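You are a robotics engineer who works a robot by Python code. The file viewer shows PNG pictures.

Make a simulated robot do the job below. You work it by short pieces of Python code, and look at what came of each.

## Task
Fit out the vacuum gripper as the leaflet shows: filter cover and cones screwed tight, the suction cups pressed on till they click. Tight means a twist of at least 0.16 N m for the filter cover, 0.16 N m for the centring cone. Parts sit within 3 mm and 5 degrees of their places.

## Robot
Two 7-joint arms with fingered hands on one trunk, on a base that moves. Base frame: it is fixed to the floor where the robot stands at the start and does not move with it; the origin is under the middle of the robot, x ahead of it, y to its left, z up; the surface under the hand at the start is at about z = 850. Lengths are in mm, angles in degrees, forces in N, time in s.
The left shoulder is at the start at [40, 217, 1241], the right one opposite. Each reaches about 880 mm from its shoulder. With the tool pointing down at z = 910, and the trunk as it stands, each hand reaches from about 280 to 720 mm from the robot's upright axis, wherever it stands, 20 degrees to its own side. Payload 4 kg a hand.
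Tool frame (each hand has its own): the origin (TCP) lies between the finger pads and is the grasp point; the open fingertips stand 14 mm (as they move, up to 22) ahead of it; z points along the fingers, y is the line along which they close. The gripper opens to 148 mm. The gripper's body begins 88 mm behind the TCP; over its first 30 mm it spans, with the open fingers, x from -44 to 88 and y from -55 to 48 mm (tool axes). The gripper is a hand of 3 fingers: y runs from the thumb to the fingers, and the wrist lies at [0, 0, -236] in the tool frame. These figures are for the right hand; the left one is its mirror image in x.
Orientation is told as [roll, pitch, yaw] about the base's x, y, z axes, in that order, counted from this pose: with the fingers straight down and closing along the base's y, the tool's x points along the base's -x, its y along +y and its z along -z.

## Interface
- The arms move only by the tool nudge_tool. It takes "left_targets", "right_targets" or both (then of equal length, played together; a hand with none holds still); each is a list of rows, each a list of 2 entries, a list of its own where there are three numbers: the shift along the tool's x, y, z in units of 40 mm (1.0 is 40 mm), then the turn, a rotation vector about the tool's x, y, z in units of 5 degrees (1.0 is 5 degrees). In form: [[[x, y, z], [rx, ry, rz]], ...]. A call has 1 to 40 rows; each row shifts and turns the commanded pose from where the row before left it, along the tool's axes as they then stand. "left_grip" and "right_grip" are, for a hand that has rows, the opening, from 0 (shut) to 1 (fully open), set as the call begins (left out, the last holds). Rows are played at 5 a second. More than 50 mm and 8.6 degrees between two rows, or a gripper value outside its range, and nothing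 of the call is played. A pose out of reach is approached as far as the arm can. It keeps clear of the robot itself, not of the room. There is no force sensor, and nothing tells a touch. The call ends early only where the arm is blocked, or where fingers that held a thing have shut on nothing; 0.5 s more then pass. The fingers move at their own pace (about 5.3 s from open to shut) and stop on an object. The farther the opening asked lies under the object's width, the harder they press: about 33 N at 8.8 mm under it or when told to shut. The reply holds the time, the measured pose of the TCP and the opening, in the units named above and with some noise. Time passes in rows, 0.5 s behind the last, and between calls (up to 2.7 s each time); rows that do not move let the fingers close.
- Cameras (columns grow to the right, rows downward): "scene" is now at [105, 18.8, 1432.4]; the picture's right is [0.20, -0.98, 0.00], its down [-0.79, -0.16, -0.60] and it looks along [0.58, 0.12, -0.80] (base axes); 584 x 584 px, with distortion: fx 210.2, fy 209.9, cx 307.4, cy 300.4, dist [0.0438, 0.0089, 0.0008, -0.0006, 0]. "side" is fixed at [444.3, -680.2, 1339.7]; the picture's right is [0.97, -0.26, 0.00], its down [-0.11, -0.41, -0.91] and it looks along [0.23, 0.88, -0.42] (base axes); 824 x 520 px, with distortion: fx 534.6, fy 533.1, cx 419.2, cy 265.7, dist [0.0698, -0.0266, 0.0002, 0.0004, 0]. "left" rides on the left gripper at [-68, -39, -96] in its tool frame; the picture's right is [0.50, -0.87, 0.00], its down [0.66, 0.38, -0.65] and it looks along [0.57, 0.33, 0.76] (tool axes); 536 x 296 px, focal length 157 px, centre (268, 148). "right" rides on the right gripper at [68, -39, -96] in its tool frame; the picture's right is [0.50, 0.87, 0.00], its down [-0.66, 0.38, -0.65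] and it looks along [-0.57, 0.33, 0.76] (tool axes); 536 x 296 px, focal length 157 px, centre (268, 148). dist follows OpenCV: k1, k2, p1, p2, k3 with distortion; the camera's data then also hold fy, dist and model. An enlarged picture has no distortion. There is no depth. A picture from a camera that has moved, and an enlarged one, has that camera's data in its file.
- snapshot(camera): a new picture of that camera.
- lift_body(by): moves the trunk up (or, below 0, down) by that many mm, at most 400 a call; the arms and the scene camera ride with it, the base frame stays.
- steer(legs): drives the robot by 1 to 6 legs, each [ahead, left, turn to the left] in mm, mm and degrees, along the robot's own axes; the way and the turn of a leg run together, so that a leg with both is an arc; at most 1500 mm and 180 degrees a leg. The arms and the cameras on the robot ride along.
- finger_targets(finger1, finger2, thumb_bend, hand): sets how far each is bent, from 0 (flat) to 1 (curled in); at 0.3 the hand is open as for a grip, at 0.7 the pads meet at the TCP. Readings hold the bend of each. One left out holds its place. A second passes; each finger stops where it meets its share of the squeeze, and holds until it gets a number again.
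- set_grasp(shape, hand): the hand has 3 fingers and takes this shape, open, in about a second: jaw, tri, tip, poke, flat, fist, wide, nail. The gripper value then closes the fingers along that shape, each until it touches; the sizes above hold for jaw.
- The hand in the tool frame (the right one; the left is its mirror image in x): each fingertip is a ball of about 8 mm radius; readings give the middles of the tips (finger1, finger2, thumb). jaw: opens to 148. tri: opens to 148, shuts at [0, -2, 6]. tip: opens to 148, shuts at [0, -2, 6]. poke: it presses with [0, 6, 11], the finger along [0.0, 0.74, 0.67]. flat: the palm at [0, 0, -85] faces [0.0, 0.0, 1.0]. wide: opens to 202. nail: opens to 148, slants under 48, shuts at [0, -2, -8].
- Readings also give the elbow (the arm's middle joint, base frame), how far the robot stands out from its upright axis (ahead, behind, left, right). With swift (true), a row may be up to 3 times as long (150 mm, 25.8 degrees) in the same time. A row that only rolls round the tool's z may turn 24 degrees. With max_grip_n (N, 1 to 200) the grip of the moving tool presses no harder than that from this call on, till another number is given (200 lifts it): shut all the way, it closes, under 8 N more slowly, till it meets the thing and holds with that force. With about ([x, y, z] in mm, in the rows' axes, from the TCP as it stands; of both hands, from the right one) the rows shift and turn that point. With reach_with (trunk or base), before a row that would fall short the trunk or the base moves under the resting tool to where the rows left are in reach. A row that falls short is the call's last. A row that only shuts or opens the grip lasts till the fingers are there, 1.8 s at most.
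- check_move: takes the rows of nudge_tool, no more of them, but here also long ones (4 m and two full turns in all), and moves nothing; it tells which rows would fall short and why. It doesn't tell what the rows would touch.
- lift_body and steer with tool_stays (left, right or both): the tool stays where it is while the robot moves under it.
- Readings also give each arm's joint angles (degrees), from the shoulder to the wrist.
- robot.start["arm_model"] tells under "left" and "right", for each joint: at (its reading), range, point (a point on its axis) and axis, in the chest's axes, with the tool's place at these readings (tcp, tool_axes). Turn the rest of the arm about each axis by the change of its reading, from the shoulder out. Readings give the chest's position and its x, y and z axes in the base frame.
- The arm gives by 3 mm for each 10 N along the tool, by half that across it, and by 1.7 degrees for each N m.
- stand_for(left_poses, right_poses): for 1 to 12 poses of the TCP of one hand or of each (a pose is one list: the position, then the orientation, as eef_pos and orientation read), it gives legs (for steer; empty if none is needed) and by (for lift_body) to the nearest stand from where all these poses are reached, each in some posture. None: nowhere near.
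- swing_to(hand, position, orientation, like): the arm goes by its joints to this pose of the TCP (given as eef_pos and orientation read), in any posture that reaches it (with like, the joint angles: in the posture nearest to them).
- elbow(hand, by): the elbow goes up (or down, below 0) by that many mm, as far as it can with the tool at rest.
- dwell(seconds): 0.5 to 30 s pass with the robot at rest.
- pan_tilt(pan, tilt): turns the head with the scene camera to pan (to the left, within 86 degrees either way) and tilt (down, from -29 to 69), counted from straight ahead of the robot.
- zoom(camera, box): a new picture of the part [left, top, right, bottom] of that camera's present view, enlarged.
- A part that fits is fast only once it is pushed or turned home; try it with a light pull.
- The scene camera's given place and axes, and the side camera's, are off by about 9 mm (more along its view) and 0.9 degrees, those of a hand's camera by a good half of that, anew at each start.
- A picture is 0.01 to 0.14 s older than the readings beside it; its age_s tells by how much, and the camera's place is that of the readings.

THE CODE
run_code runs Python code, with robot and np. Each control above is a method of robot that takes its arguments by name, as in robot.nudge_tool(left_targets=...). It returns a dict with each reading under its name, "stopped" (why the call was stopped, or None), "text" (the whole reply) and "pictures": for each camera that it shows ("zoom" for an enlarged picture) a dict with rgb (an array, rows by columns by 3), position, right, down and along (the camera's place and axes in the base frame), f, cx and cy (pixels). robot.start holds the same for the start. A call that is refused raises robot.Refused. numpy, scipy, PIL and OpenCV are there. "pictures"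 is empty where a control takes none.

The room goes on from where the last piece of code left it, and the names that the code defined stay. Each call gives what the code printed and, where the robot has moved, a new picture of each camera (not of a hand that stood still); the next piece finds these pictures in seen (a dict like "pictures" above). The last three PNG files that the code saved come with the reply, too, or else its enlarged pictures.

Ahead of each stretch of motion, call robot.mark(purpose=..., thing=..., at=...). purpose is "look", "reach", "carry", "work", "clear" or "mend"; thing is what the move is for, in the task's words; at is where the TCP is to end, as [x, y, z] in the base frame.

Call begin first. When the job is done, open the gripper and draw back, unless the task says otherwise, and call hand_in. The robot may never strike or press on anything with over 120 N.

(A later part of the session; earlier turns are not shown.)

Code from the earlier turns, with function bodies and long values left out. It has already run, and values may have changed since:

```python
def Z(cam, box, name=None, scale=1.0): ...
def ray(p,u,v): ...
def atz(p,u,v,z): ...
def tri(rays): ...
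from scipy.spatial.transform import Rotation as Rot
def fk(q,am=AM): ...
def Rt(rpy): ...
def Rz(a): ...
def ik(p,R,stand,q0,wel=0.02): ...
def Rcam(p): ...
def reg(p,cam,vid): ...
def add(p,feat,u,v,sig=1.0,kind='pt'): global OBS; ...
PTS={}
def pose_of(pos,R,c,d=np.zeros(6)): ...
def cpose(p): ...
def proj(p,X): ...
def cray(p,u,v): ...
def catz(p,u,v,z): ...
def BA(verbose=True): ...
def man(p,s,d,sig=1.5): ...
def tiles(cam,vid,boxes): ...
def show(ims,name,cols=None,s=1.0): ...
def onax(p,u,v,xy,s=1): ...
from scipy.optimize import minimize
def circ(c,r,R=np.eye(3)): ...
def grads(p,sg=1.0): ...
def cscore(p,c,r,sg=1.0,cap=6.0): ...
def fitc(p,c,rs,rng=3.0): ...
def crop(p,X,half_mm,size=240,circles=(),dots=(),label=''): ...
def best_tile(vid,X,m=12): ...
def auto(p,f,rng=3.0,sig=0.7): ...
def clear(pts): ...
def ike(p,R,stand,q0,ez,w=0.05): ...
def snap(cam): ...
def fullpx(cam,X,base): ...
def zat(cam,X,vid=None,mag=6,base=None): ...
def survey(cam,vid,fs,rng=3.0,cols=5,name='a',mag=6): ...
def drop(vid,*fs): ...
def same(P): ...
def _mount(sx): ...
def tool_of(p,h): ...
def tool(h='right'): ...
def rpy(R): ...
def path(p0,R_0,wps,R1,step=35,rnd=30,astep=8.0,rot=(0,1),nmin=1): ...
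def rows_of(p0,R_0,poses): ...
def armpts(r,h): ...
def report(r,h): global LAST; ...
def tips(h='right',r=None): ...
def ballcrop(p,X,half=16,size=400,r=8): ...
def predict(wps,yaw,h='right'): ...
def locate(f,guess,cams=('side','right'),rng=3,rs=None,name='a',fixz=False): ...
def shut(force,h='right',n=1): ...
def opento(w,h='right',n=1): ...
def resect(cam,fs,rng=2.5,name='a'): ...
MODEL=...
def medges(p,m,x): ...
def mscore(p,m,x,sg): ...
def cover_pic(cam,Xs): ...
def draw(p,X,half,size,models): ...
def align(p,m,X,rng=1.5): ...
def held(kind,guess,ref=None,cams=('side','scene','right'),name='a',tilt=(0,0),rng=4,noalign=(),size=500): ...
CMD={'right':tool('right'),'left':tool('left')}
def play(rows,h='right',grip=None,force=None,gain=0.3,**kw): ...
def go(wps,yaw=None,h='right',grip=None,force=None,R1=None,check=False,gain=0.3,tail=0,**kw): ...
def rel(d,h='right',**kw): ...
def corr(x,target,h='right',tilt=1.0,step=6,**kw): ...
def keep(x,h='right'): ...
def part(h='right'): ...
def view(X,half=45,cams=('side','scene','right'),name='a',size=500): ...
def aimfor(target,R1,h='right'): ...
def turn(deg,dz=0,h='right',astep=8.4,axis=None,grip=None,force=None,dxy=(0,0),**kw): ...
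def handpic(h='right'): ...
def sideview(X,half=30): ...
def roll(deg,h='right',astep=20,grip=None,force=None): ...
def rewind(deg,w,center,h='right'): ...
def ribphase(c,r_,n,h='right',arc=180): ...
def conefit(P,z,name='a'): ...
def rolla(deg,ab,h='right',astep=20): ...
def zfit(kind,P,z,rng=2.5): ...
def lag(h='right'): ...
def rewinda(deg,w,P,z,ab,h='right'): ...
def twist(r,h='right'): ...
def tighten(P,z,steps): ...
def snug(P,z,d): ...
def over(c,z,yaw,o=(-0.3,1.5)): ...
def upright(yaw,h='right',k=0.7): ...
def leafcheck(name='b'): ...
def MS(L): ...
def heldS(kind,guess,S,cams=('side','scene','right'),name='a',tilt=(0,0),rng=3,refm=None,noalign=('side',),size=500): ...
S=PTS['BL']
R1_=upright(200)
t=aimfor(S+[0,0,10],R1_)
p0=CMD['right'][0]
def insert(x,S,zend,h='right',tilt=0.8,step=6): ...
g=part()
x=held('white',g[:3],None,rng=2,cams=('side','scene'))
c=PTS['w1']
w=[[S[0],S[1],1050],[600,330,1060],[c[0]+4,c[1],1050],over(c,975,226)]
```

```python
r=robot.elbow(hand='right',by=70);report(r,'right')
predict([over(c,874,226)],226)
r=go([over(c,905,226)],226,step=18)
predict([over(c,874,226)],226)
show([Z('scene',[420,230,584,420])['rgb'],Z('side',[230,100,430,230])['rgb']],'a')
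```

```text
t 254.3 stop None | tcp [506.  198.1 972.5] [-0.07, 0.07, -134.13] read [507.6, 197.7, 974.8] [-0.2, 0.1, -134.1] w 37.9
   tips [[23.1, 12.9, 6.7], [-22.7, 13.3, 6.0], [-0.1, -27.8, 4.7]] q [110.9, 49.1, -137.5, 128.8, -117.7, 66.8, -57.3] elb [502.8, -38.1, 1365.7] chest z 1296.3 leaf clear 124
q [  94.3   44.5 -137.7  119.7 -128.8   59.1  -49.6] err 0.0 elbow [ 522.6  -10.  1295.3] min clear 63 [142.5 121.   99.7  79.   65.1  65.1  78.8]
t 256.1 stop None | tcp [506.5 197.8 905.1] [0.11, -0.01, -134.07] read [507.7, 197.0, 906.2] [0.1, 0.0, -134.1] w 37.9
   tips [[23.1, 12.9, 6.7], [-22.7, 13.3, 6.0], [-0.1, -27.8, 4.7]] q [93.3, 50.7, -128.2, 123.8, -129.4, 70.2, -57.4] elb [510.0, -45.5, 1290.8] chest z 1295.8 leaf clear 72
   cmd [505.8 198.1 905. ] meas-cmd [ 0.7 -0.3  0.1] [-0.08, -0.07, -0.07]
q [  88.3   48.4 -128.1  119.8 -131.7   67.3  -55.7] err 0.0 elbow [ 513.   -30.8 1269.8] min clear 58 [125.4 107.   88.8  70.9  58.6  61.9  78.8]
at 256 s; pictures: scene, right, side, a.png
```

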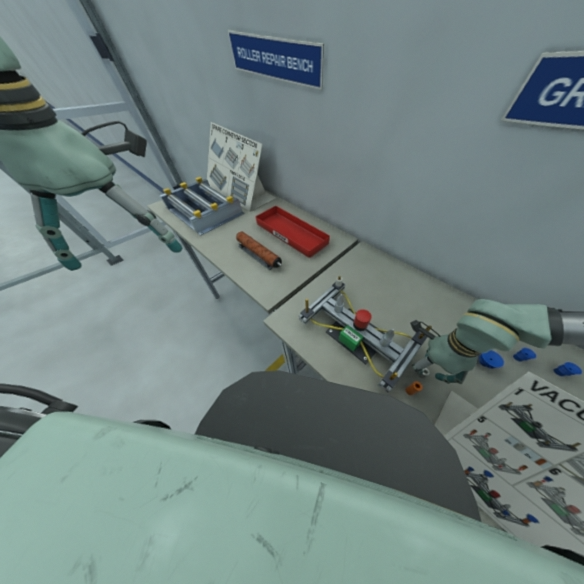

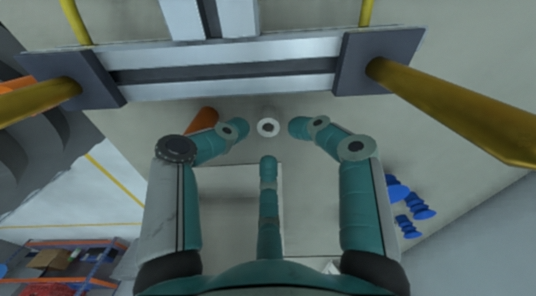

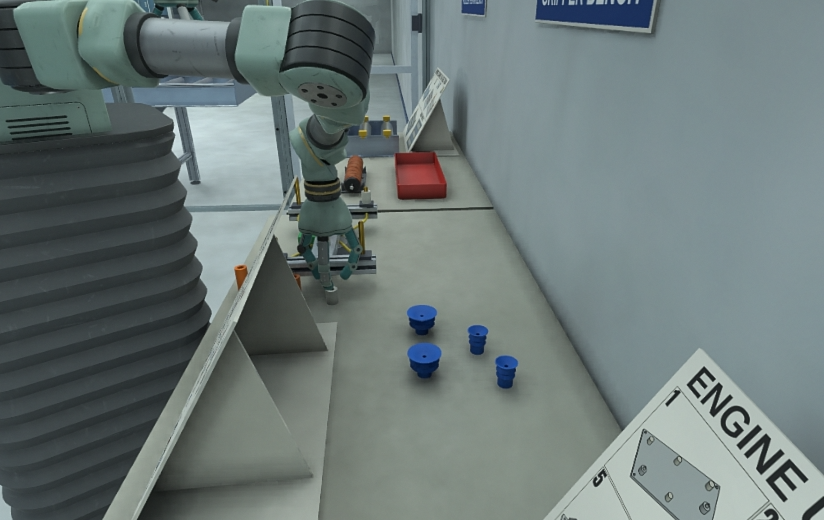

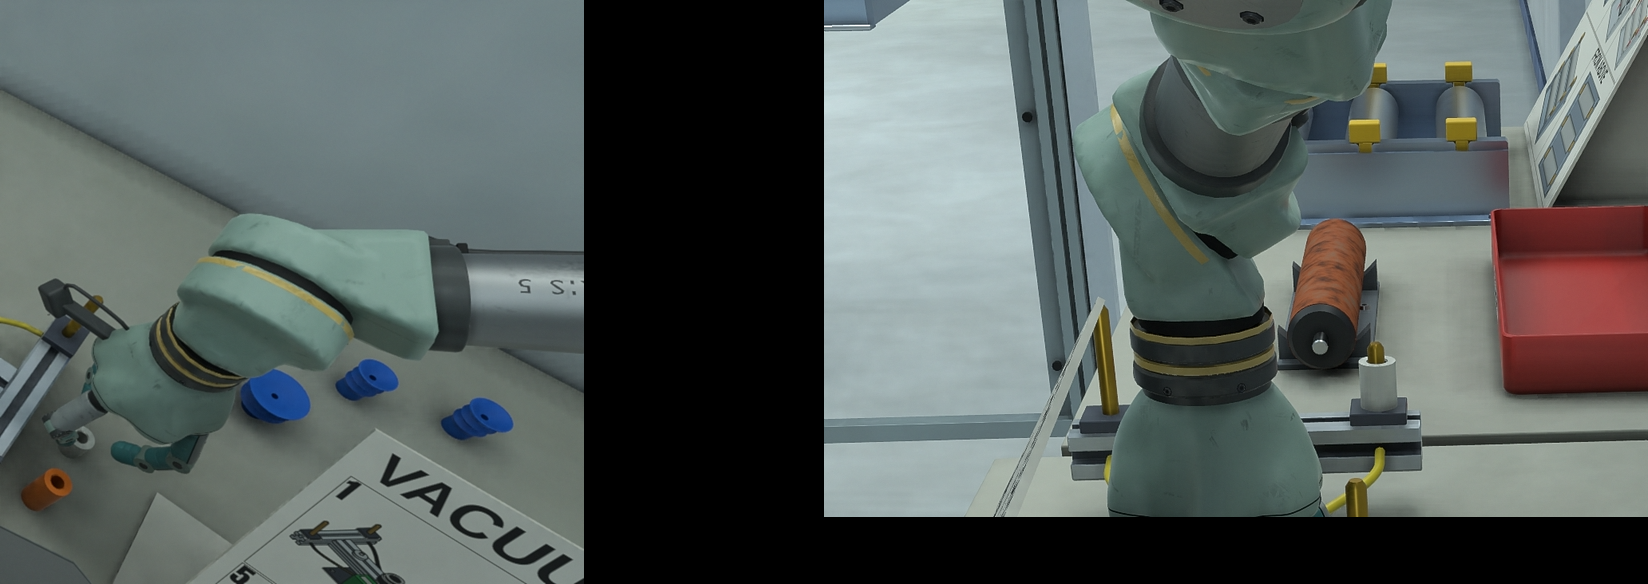

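```python
r=go([over(c,875.5,226)],226,step=10)
X=locate('w1',c,cams=('right',),name='b')
if np.linalg.norm(X-c)<2.5 and not r['stopped']:
    r=shut(10)
    x=held('white',c-[0,0,28.3],None,rng=2,cams=('scene','right'))
S=PTS['FR'];print(S)
```

```text
t 257.3 stop None | tcp [506.6 197.6 878.2] [0.33, -0.17, -134.15] read [507.6, 196.5, 876.7] [0.2, -0.1, -134.1] w 37.9
   tips [[23.1, 12.9, 6.7], [-22.7, 13.3, 6.0], [-0.1, -27.8, 4.7]] q [89.0, 49.4, -128.3, 120.9, -132.1, 68.0, -55.9] elb [507.0, -34.7, 1276.3] chest z 1295.8 leaf clear 57
   cmd [505.8 198.1 875.5] meas-cmd [ 0.9 -0.5  2.7] [-0.35, -0.12, -0.15]
   right [506.4 195.7 877.3] r 11.2 s 1.58
t 258.8 stop None | tcp [506.7 197.6 878. ] [0.33, -0.17, -134.14] read [507.8, 196.5, 876.5] [0.2, -0.1, -134.1] w 16.9
   tips [[15.6, 9.1, 6.1], [-13.4, 6.4, 5.9], [0.0, -16.2, 6.2]] q [89.0, 49.4, -128.2, 120.9, -132.1, 68.0, -55.9] elb [507.0, -34.7, 1276.3] chest z 1295.8 leaf clear 57
   cmd [506.  198.  876.3] meas-cmd [ 0.7 -0.3  1.7] [-0.25, -0.08, -0.1]
   white bottom [507.63, 197.99, 851.0] tilt [0.31, -0.14] scores [0.7, 1.0] 
[417.1 276.6 958.2]
at 259 s; pictures: scene, right, side, b.png, a.png
```

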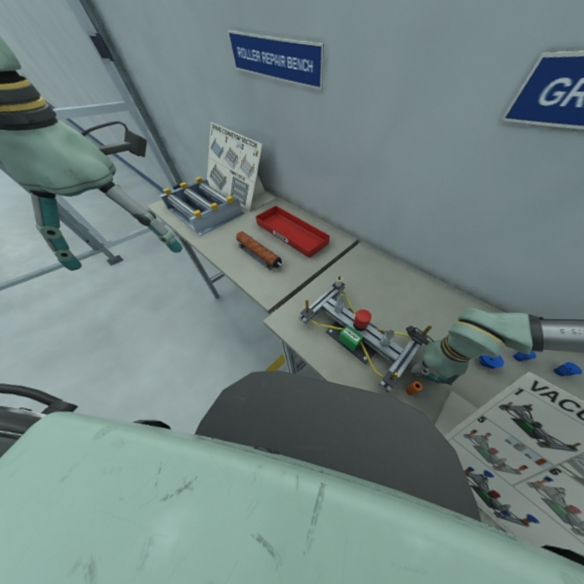

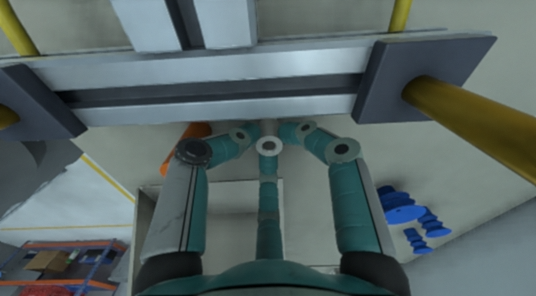

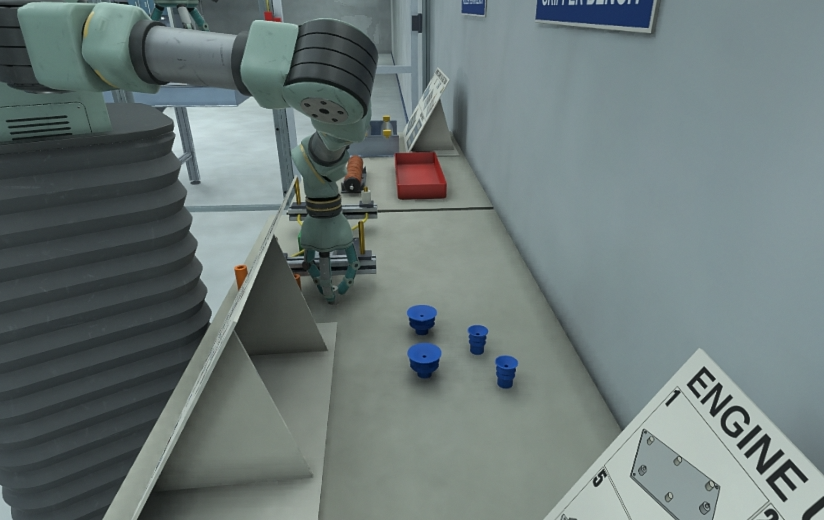

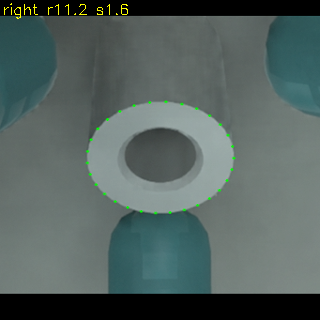

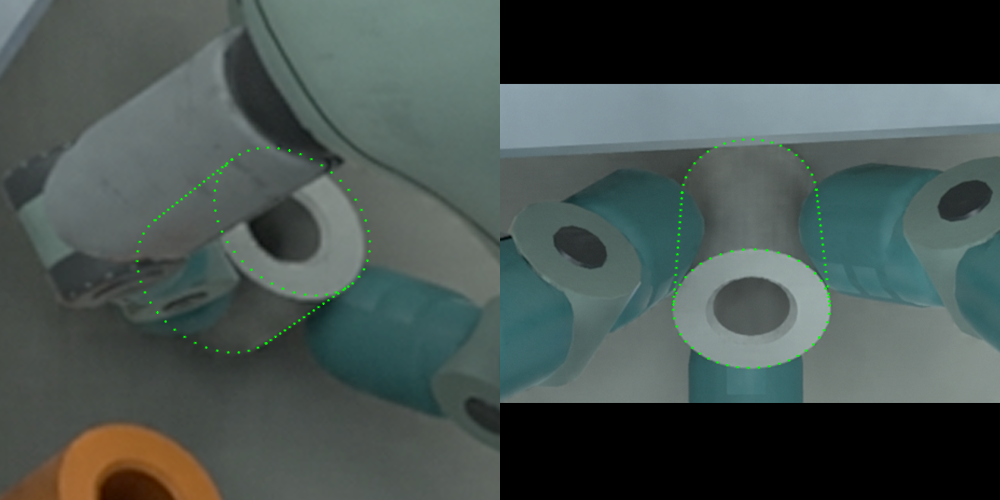

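```python
keep(np.array([506.9,196.8,849.8,0,0]))
R1_=upright(192);t=aimfor(S+[0,0,10],R1_);p0=CMD['right'][0]
w=[[p0[0]+1,p0[1],1000],[480,245,1015],[t[0],t[1],1015],t]
predict(w,192);predict(w+[t-[0,0,50]],192)
rows=rows_of(*CMD['right'],path(*CMD['right'],w+[t-[0,0,50]],R1_,step=25));ck=robot.check_move(right_targets=rows)['text'];print(ck)
if ck.startswith('every'):
    robot.mark(purpose="carry",thing="short spacer",at=[S[0],S[1],946])
    r=go(w,R1=R1_,step=25,rnd=25,tail=10,rot=(0.4,0.95))
    g=part();x=heldS('white',g[:3],S,tilt=g[3:],cams=('scene','right'),size=600)
```

```text
q [  95.3   37.3 -113.1  139.6 -128.4   88.1   -4.6] err 0.0 elbow [ 538.    40.1 1313. ] min clear 64 [177.  166.  160.5 161.1 167.7 179.6 196. ]
q [  88.6   36.3 -116.8  136.4 -136.4   85.9   -3.2] err 0.0 elbow [ 538.9   45.2 1275.4] min clear 64 [135.  122.8 118.  121.5 132.5 149.5 170.6]
every row is in reach
right fingertips at the last pose, as now bent (base frame): [[434.0, 271.0, 939.0], [406.0, 267.0, 939.0], [414.0, 293.0, 939.0]]
t 262.3 stop None | tcp [417.7 277.9 994.9] [0.12, -0.26, -167.61] read [417.8, 276.7, 995.9] [0.0, -0.2, -167.6] w 18.1
   tips [[15.2, 8.4, 6.2], [-13.8, 7.3, 5.6], [0.0, -16.2, 6.2]] q [93.9, 38.7, -110.8, 140.5, -129.2, 90.7, -6.5] elb [533.2, 32.4, 1307.3] chest z 1295.2 leaf clear 157
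   cmd [417.1 278.1 994.7] meas-cmd [ 0.6 -0.2  0.2] [-0.1, 0.21, 0.39]
  ref scene [-0.09, 0.6] 0.95;  ref right [0.76, -0.14] 0.81;
   white rel [1.18, 1.43, 10.75] tilt [-0.91, 0.28] free tilt [-0.91, 0.33] shifts [ 0. -0. -0.  0.] scores [0.88, 0.86]
at 262 s; pictures: scene, right, side, a.png
```

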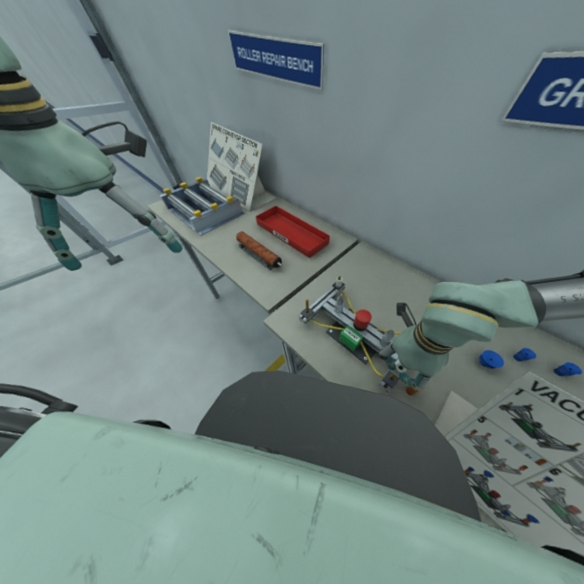

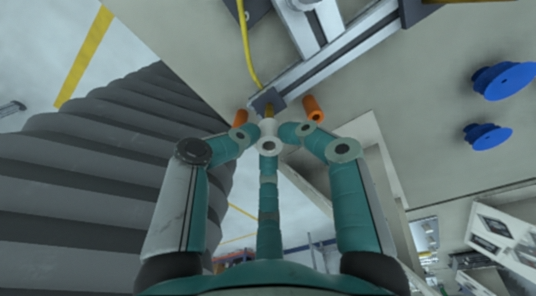

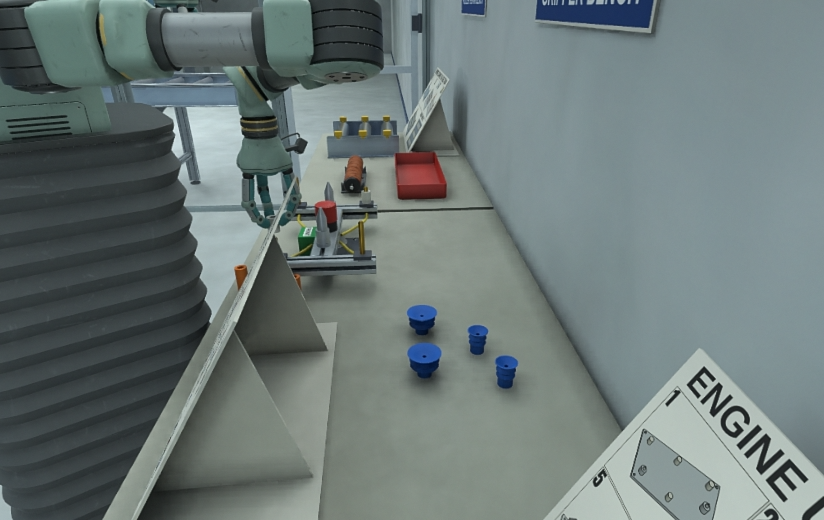

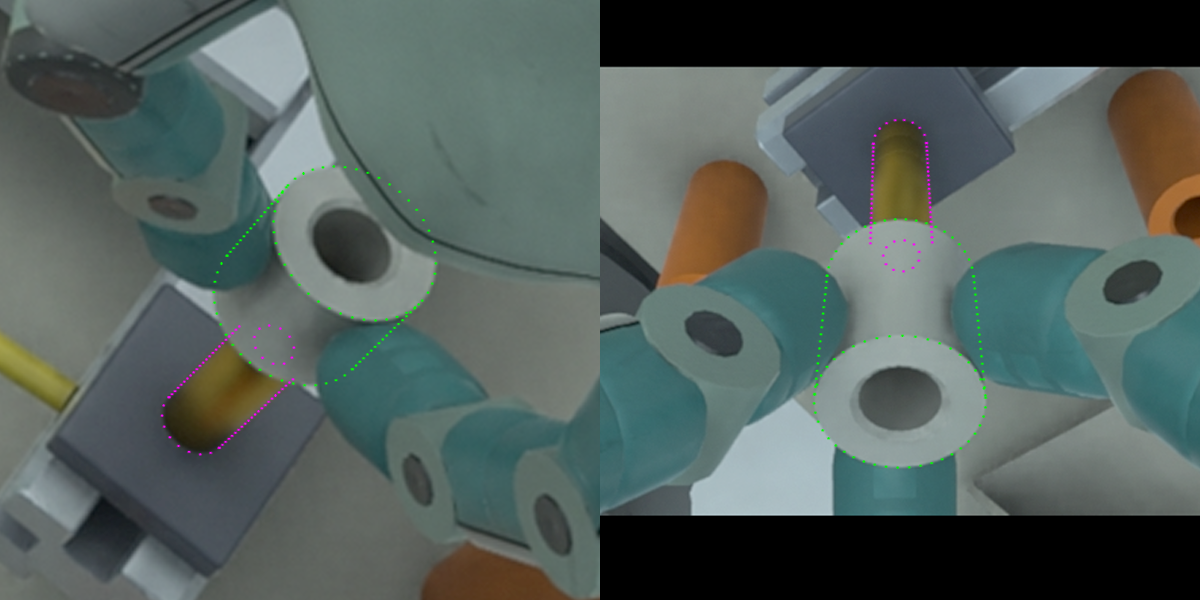

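```python
r=insert(x,S,920.0,tilt=0.5)
g=part();x=held('white',g[:3],None,rng=2,cams=('scene','right'));print(x[:3]-S)
```

```text
t 265.3 stop None | tcp [415.3 276.5 947.1] [-0.09, 0.13, -168.1] read [417.1, 275.3, 948.4] [-0.1, 0.3, -168.2] w 18.1
   tips [[15.5, 9.3, 6.5], [-13.8, 7.3, 5.6], [0.0, -16.2, 6.2]] q [87.4, 37.9, -114.7, 138.1, -138.0, 88.6, -4.1] elb [536.5, 39.2, 1269.4] chest z 1295.2 leaf clear 114
   cmd [416.  276.4 945.8] meas-cmd [-0.7  0.2  1.3] [-0.24, -0.02, -0.22]
   white bottom [416.39, 276.34, 920.91] tilt [-0.55, 0.36] scores [0.68, 0.79] 
[ -0.8  -0.3 -37.3]
at 265 s; pictures: scene, right, side, a.png
```

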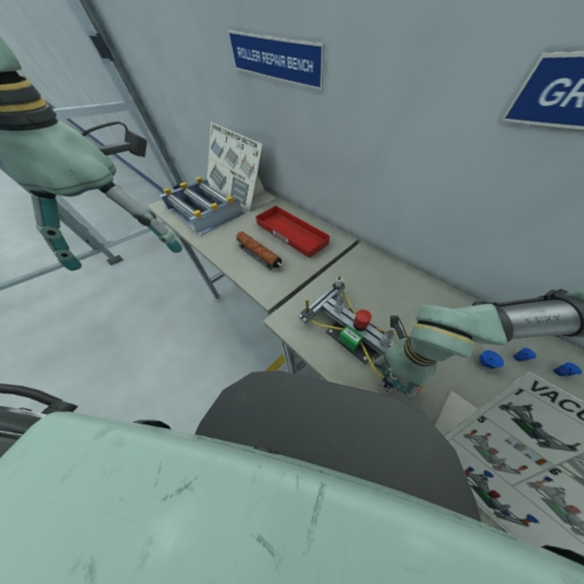

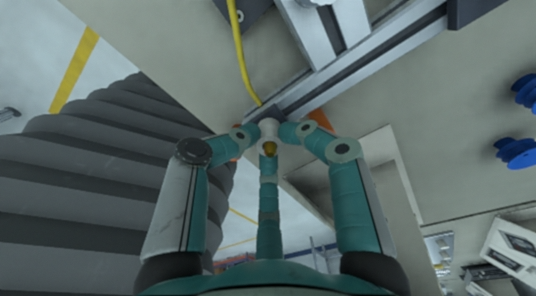

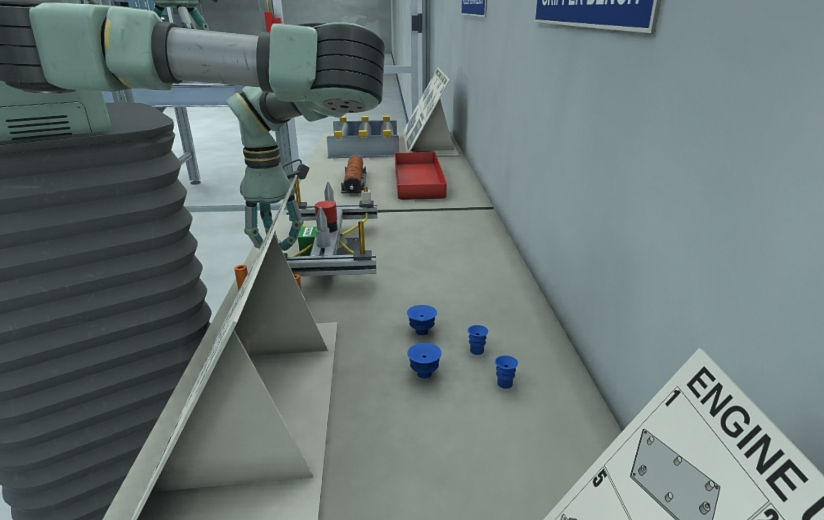

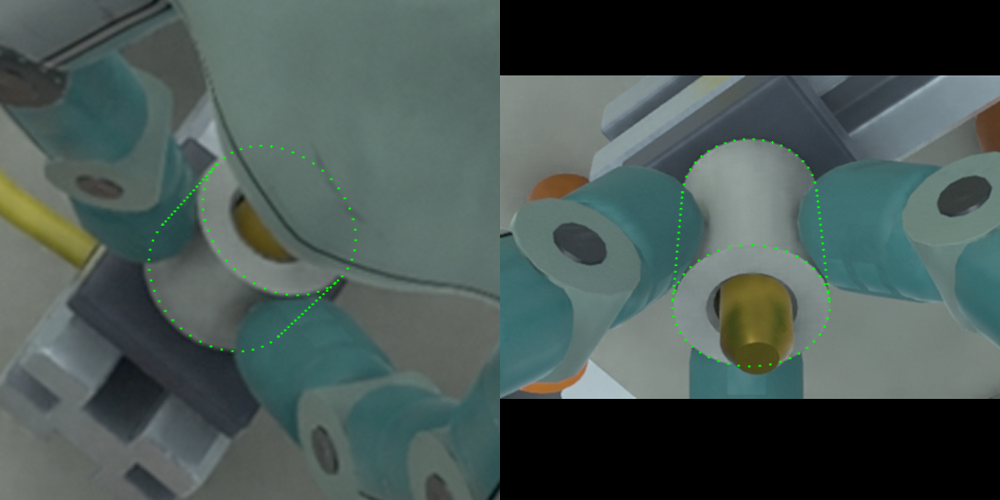

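```python
robot.mark(purpose="clear",thing="short spacer",at=[S[0],S[1],995])
r=opento(38)
c=PTS['o2'];print(c)
w=[[S[0],S[1],997],over(c,997,233),over(c,945,233)]
predict(w,233);predict(w+[over(c,901,233)],233)
rows=rows_of(*CMD['right'],path(*CMD['right'],w+[over(c,901,233)],Rt([0,0,233]),step=20));ck=robot.check_move(right_targets=rows)['text'];print(ck)
if ck.startswith('every'):
    robot.mark(purpose="reach",thing="long spacer",at=[c[0],c[1],901])
    r=go(w,233,step=20,rnd=16,rot=(0.2,0.8))
    predict([over(c,901,233)],233)
    X=locate('o2',c,cams=('right',))
```

```text
t 266.4 stop None | tcp [415.2 277.1 944.9] [-0.15, 0.15, -168.1] read [415.5, 277.3, 948.1] [-0.1, 0.3, -168.2] w 36.9
   tips [[22.9, 13.1, 6.1], [-22.2, 13.6, 6.4], [-0.2, -27.0, 5.6]] q [87.4, 37.8, -114.7, 138.1, -138.0, 88.6, -4.1] elb [536.5, 39.2, 1269.4] chest z 1295.2 leaf clear 115
   cmd [416.  276.4 945.8] meas-cmd [-0.8  0.7 -0.9] [-0.17, -0.03, -0.22]
[442.7 211.3 904.3]
q [  95.8   48.1 -126.6  137.9 -134.6   78.   -51.7] err 0.0 elbow [ 515.   -27.2 1304.2] min clear 98 [155.  137.9 121.8 107.1  98.5  99.7 110.2]
q [  89.4   46.5 -128.5  133.7 -140.3   74.7  -49.3] err 0.0 elbow [ 518.3  -18.3 1274.3] min clear 61 [122.3 102.9  84.3  67.5  61.2  70.1  89.8]
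every row is in reach
right fingertips at the last pose, as now bent (base frame): [[467.0, 223.0, 896.0], [439.0, 186.0, 896.0], [421.0, 228.0, 896.0]]
t 269.0 stop None | tcp [442.8 213.4 946.3] [-0.17, 0.15, -127.08] read [443.5, 212.5, 947.6] [-0.1, 0.2, -127.3] w 37.4
   tips [[22.9, 13.1, 6.1], [-22.2, 13.6, 6.4], [-0.2, -27.0, 5.6]] q [95.9, 49.1, -126.3, 138.5, -134.7, 78.3, -52.1] elb [511.2, -35.1, 1306.5] chest z 1296.4 leaf clear 99
   cmd [441.7 212.5 945. ] meas-cmd [1.1 0.9 1.3] [0.22, 0.05, -0.08]
q [  88.7   46.5 -127.7  133.6 -140.6   75.3  -49.8] err 0.0 elbow [ 517.9  -19.6 1272.4] min clear 61 [121.  101.8  83.3  66.8  60.7  69.9  89.8]
   right [442.9 211.8 904.3] r 11.0 s 1.26
at 269 s; pictures: scene, right, side, a.png
```

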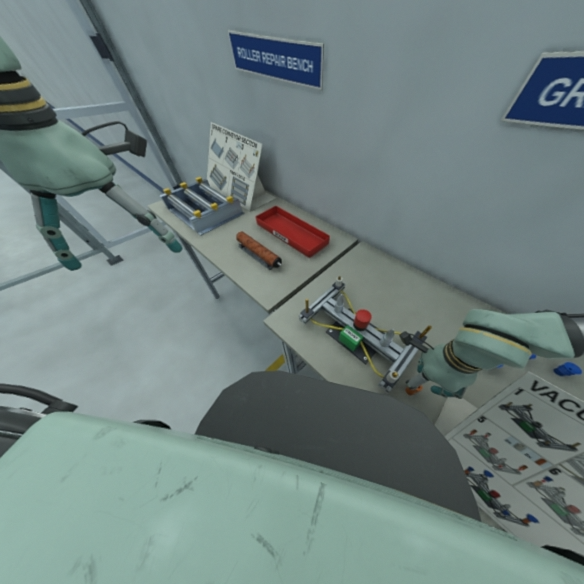

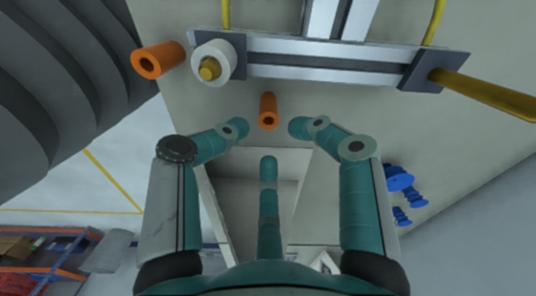

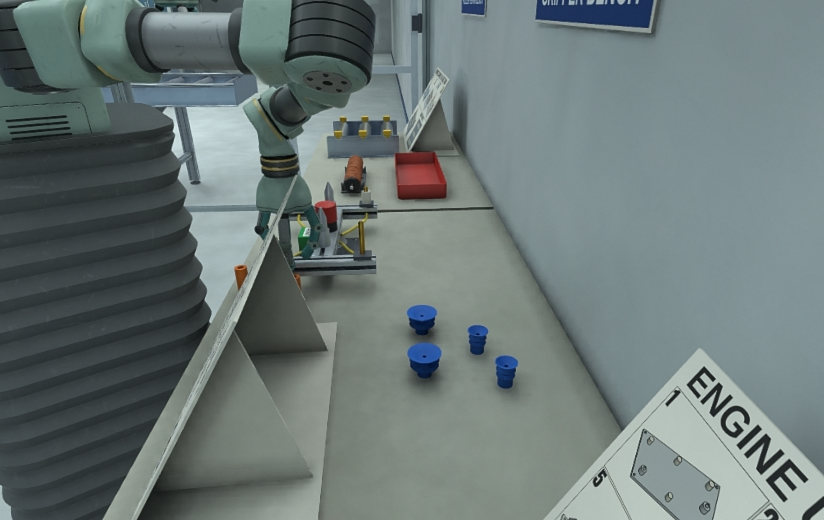

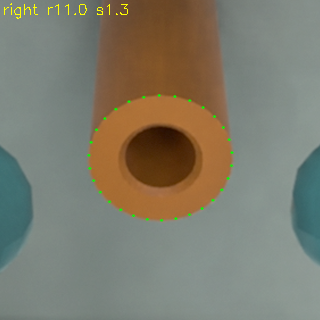

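```python
r=robot.elbow(hand='right',by=35);report(r,'right')
r=go([over(c,902,233)-[0.4,0.3,0]],233,step=11)
X=locate('o2',c,cams=('right',),name='b')
if np.linalg.norm(X-c)<2.8 and not r['stopped']:
    r=shut(10)
    x=held('orange',c-[0,0,55.2],None,rng=2,cams=('scene','right'))
S=PTS['BR'];print(S)
```

```text
t 269.9 stop None | tcp [442.7 213.9 946.3] [-0.16, 0.13, -127.07] read [443.3, 213.0, 947.6] [-0.1, 0.1, -127.1] w 37.4
   tips [[22.9, 13.1, 6.1], [-22.2, 13.6, 6.4], [-0.2, -27.0, 5.6]] q [103.9, 44.0, -138.0, 138.5, -132.6, 67.6, -44.1] elb [519.3, -5.7, 1342.7] chest z 1297.6 leaf clear 106
t 271.5 stop None | tcp [439.9 213.  899.6] [-0.22, 0.01, -127.16] read [440.5, 211.7, 902.2] [-0.2, 0.1, -127.1] w 37.4
   tips [[22.9, 13.1, 6.1], [-22.2, 13.6, 6.4], [-0.2, -27.0, 5.6]] q [90.9, 46.5, -130.3, 134.6, -140.5, 73.4, -47.8] elb [518.9, -18.8, 1282.7] chest z 1295.7 leaf clear 63
   cmd [441.3 212.2 902. ] meas-cmd [-1.4  0.8 -2.4] [0.14, 0.16, -0.16]
   right [441.7 212.9 904.3] r 10.8 s 1.27
t 273.3 stop None | tcp [439.8 213.1 899.8] [-0.21, 0.01, -127.17] read [440.4, 211.8, 902.4] [-0.3, 0.1, -127.2] w 17.8
   tips [[15.3, 9.6, 5.8], [-13.0, 6.9, 6.4], [-0.2, -15.6, 5.1]] q [90.9, 46.5, -130.4, 134.7, -140.4, 73.3, -47.8] elb [515.5, -17.8, 1282.7] chest z 1295.7 leaf clear 63
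   cmd [440.9 212.4 901.3] meas-cmd [-1.1  0.7 -1.4] [0.09, 0.11, -0.12]
   orange bottom [441.14, 213.37, 849.06] tilt [-1.16, 0.35] scores [0.44, 0.96] 
[574.2 246.  985.2]
at 273 s; pictures: scene, right, side, b.png, a.png
```

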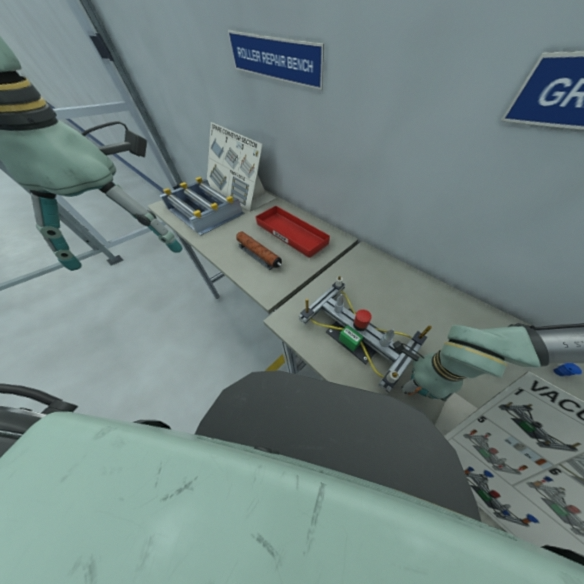

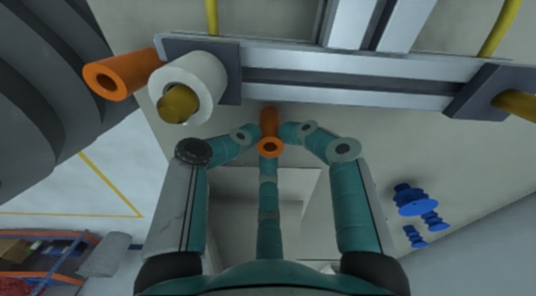

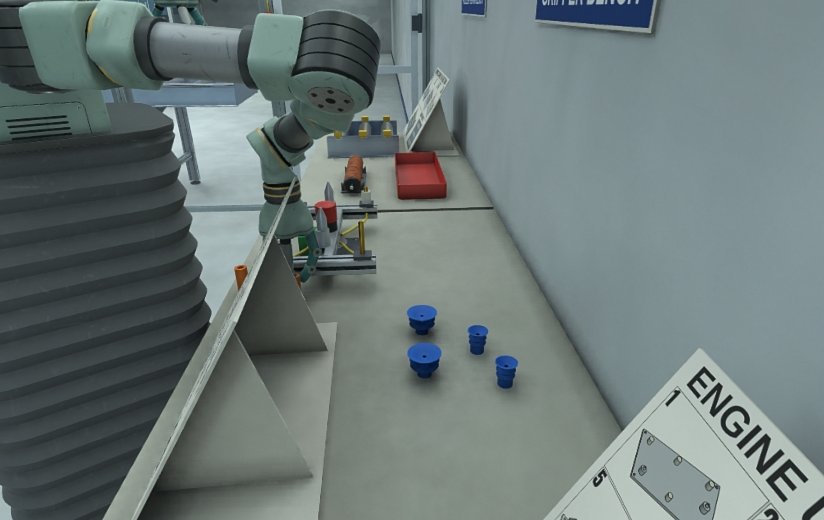

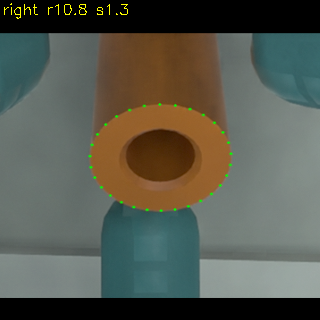

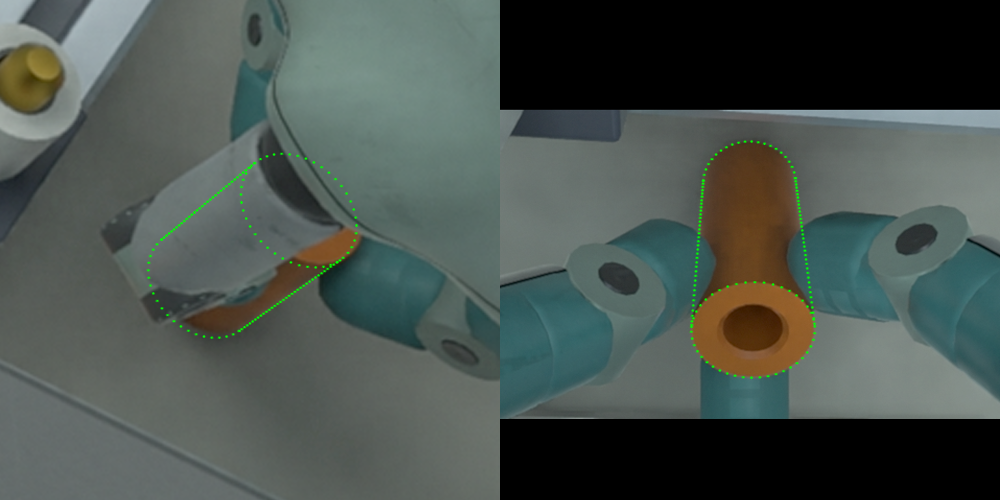

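```python
keep(np.array([442.0,212.3,849.8,-0.6,0.2]))
def okpath(w,R1,**kw):
    rows=rows_of(*CMD['right'],path(*CMD['right'],w,R1,**kw));ck=robot.check_move(right_targets=rows[:40])['text'];print(ck);return ck.startswith('every')
R1_=upright(190);t=aimfor(S+[0,0,10],R1_);p0=CMD['right'][0]
w=[[p0[0]+3,p0[1],985],[490,240,1066],[t[0],t[1],1068],t]
if okpath(w+[t-[0,0,75]],R1_,step=28):
    robot.mark(purpose="carry",thing="long spacer",at=[S[0],S[1],972])
    r=go(w,R1=R1_,step=28,rnd=25,tail=10,rot=(0.4,0.95))
    g=part();x=heldS('orange',g[:3],S,tilt=g[3:])
```

```text
every row is in reach
right fingertips at the last pose, as now bent (base frame): [[590.0, 239.0, 968.0], [562.0, 236.0, 967.0], [571.0, 261.0, 968.0]]
t 276.7 stop None | tcp [ 574.4  246.3 1047.8] [-0.15, 0.43, -170.09] read [573.9, 246.1, 1048.3] [-0.3, 0.6, -170.2] w 17.8
   tips [[15.4, 9.1, 5.9], [-13.0, 6.9, 6.4], [-0.2, -15.6, 5.1]] q [105.7, 47.3, -114.0, 114.3, -111.7, 88.2, -41.5] elb [509.2, -21.5, 1357.5] chest z 1296.4 leaf clear 219
   cmd [ 573.1  246.7 1046.7] meas-cmd [ 1.3 -0.4  1.1] [-0.04, -0.02, -0.09]
  ref scene [-0.27, 0.3] 1.73;  ref right [0.72, 0.38] 0.94;
   orange rel [1.36, 0.47, 10.83] tilt [-0.07, 0.37] free tilt [-0.17, 0.41] shifts [-0.   0.  -0.2 -0.1  0.2  0.2] scores [1.48, 1.37, 1.17]
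at 277 s; pictures: scene, right, side, a.png
```

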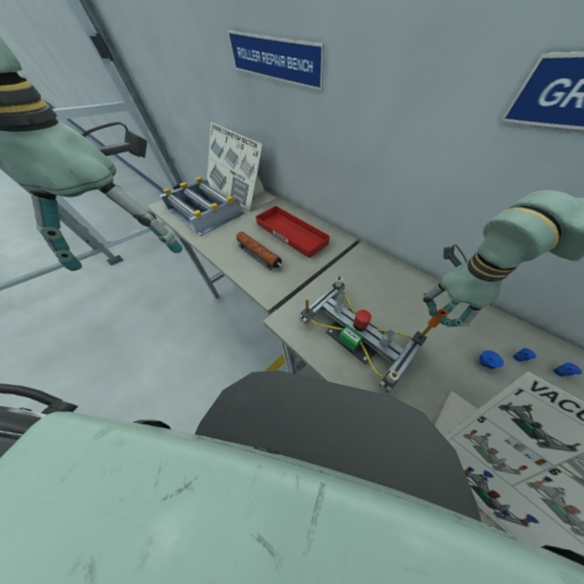

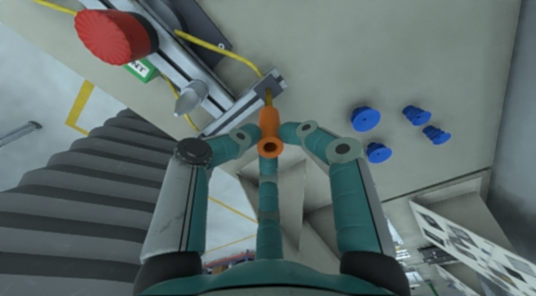

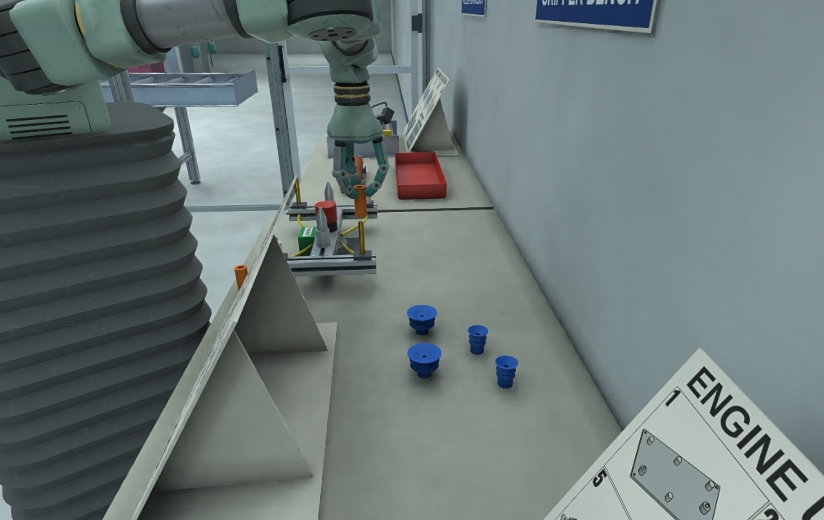

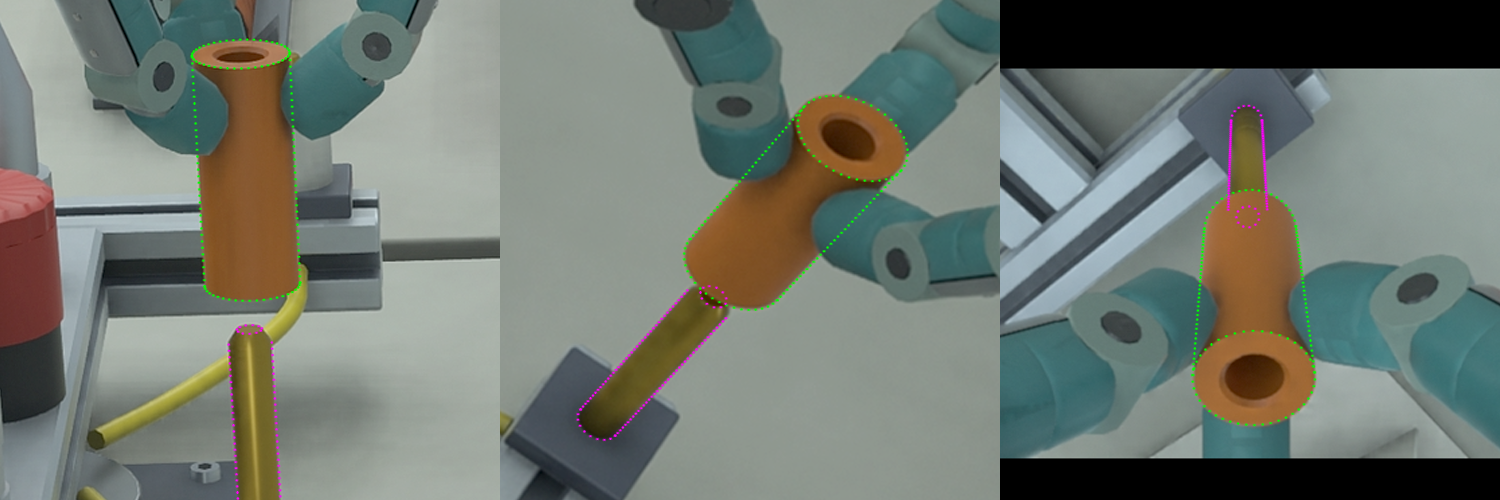

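```python
r=insert(x,S,920.2,tilt=0.7,step=7)
g=part();x=held('orange',g[:3],None,rng=2,cams=('side','scene'));print(x[:3]-S)
```

```text
t 280.0 stop None | tcp [572.6 245.8 970.9] [-0.1, 0.52, -169.98] read [572.4, 246.3, 972.5] [-0.3, 0.6, -170.2] w 17.8
   tips [[15.4, 9.1, 5.9], [-13.0, 6.9, 6.4], [-0.2, -15.6, 5.1]] q [96.0, 46.3, -115.7, 112.6, -118.3, 80.9, -36.5] elb [518.8, -13.4, 1312.5] chest z 1296.4 leaf clear 162
   cmd [571.9 246.  971.2] meas-cmd [ 0.7 -0.2 -0.3] [-0.18, 0.17, 0.05]
   orange bottom [573.79, 246.04, 919.26] tilt [-0.13, -0.18] scores [1.29, 1.2] 
[ -0.4   0.  -66. ]
at 280 s; pictures: scene, right, side, a.png
```

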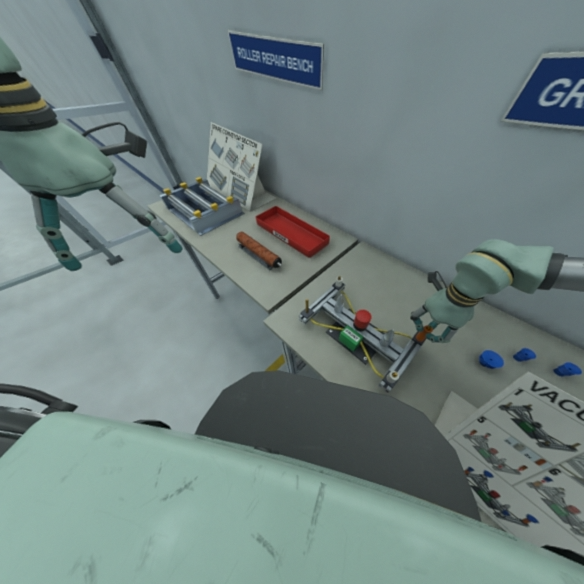

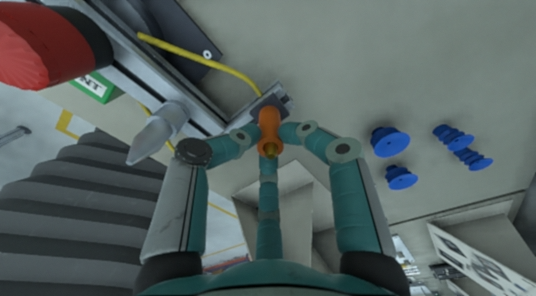

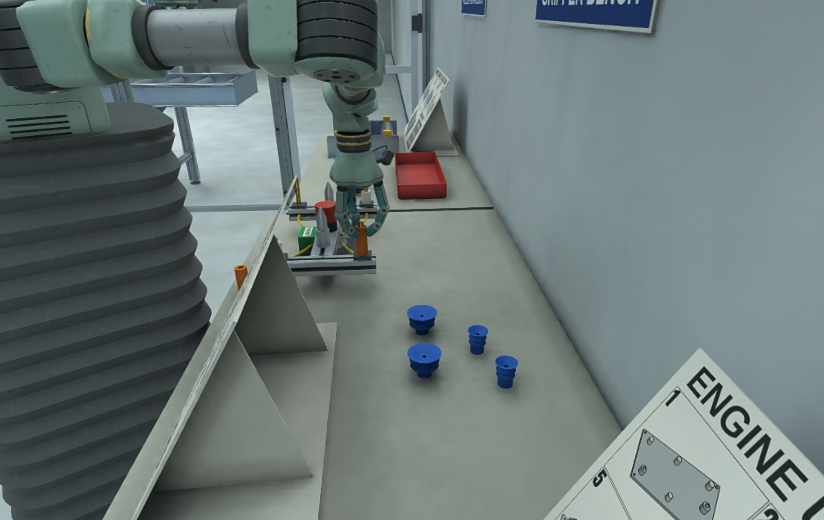

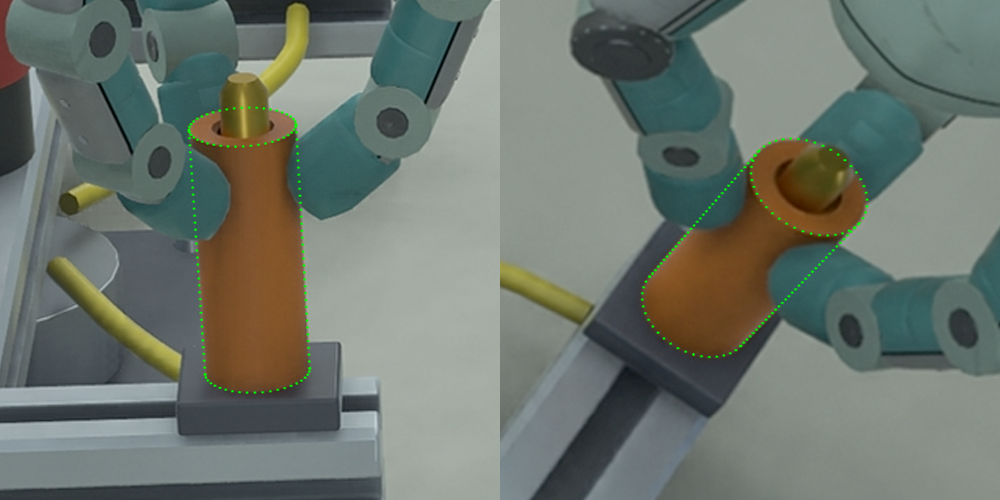

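```python
robot.mark(purpose="clear",thing="long spacer",at=[540,290,1060])
r=opento(38)
r=go([[S[0]-1,S[1],1050],[540,295,1060]],185,step=28,rnd=20,rot=(0.5,1))
c=PTS['o1'];print(c)
robot.mark(purpose="reach",thing="long spacer",at=[c[0],c[1],901])
r=robot.steer(legs=[[-80,0,0]]);report(r,'right');print(r['robot x, y, heading']);CMD['right']=tool()
w=[[400,275,1045],over(c,1010,152),over(c,945,152)]
predict(w,152);predict(w+[over(c,901,152)],152);okpath(w+[over(c,901,152)],Rt([0,0,152]),step=25)
```

```text
t 281.2 stop None | tcp [572.6 245.8 971. ] [-0.09, 0.52, -170.0] read [572.4, 246.3, 972.6] [-0.3, 0.6, -170.2] w 37.5
   tips [[23.0, 12.7, 6.0], [-23.0, 12.8, 5.9], [0.0, -26.3, 6.7]] q [96.0, 46.3, -115.7, 112.6, -118.3, 80.9, -36.5] elb [518.8, -13.4, 1312.5] chest z 1296.4 leaf clear 162
   cmd [571.9 246.  971.2] meas-cmd [ 0.7 -0.2 -0.1] [-0.18, 0.18, 0.03]
t 283.1 stop None | tcp [ 539.1  295.9 1059.7] [0.12, 0.28, -174.7] read [538.9, 294.0, 1061.4] [0.2, 0.2, -174.7] w 37.9
   tips [[23.0, 12.7, 6.0], [-23.0, 12.8, 5.9], [-0.3, -26.8, 5.5]] q [104.5, 40.4, -109.4, 117.5, -112.0, 91.1, -27.6] elb [525.0, 20.9, 1360.9] chest z 1296.4 leaf clear 232
   cmd [ 540.  295. 1060.] meas-cmd [-0.9  0.9 -0.3] [-0.1, -0.29, 0.3]
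[349.5 276.7 904.3]
t 285.0 stop None | tcp [ 465.9  269.3 1058. ] [0.1, 0.11, -174.77] read [467.1, 267.9, 1059.5] [0.2, 0.1, -174.7] w 37.9
   tips [[23.0, 12.7, 6.0], [-23.0, 12.8, 5.9], [-0.3, -26.8, 5.5]] q [104.3, 40.3, -109.4, 116.9, -111.9, 91.0, -28.0] elb [450.8, -5.0, 1362.5] chest z 1295.2 leaf clear 211
[-5.8, 287.7, 19.8]
q [  84.    34.2 -109.2  132.4 -136.7   92.    31.9] err 0.0 elbow [ 465.7   33.7 1252.6] min clear 111 [112.1 111.1 118.1 132.4 152.  175.  200.3]
q [  78.5   33.5 -111.7  128.5 -142.    89.3   32. ] err 0.0 elbow [ 460.8   35.5 1221.2] min clear 76 [ 76.5  78.   90.1 110.2 134.1 159.  184.5]
every row is in reach
right fingertips at the last pose, as now bent (base frame): [[364.0, 254.0, 897.0], [324.0, 276.0, 897.0], [363.0, 300.0, 897.0]]
at 285 s; pictures: scene, right, left, side
```

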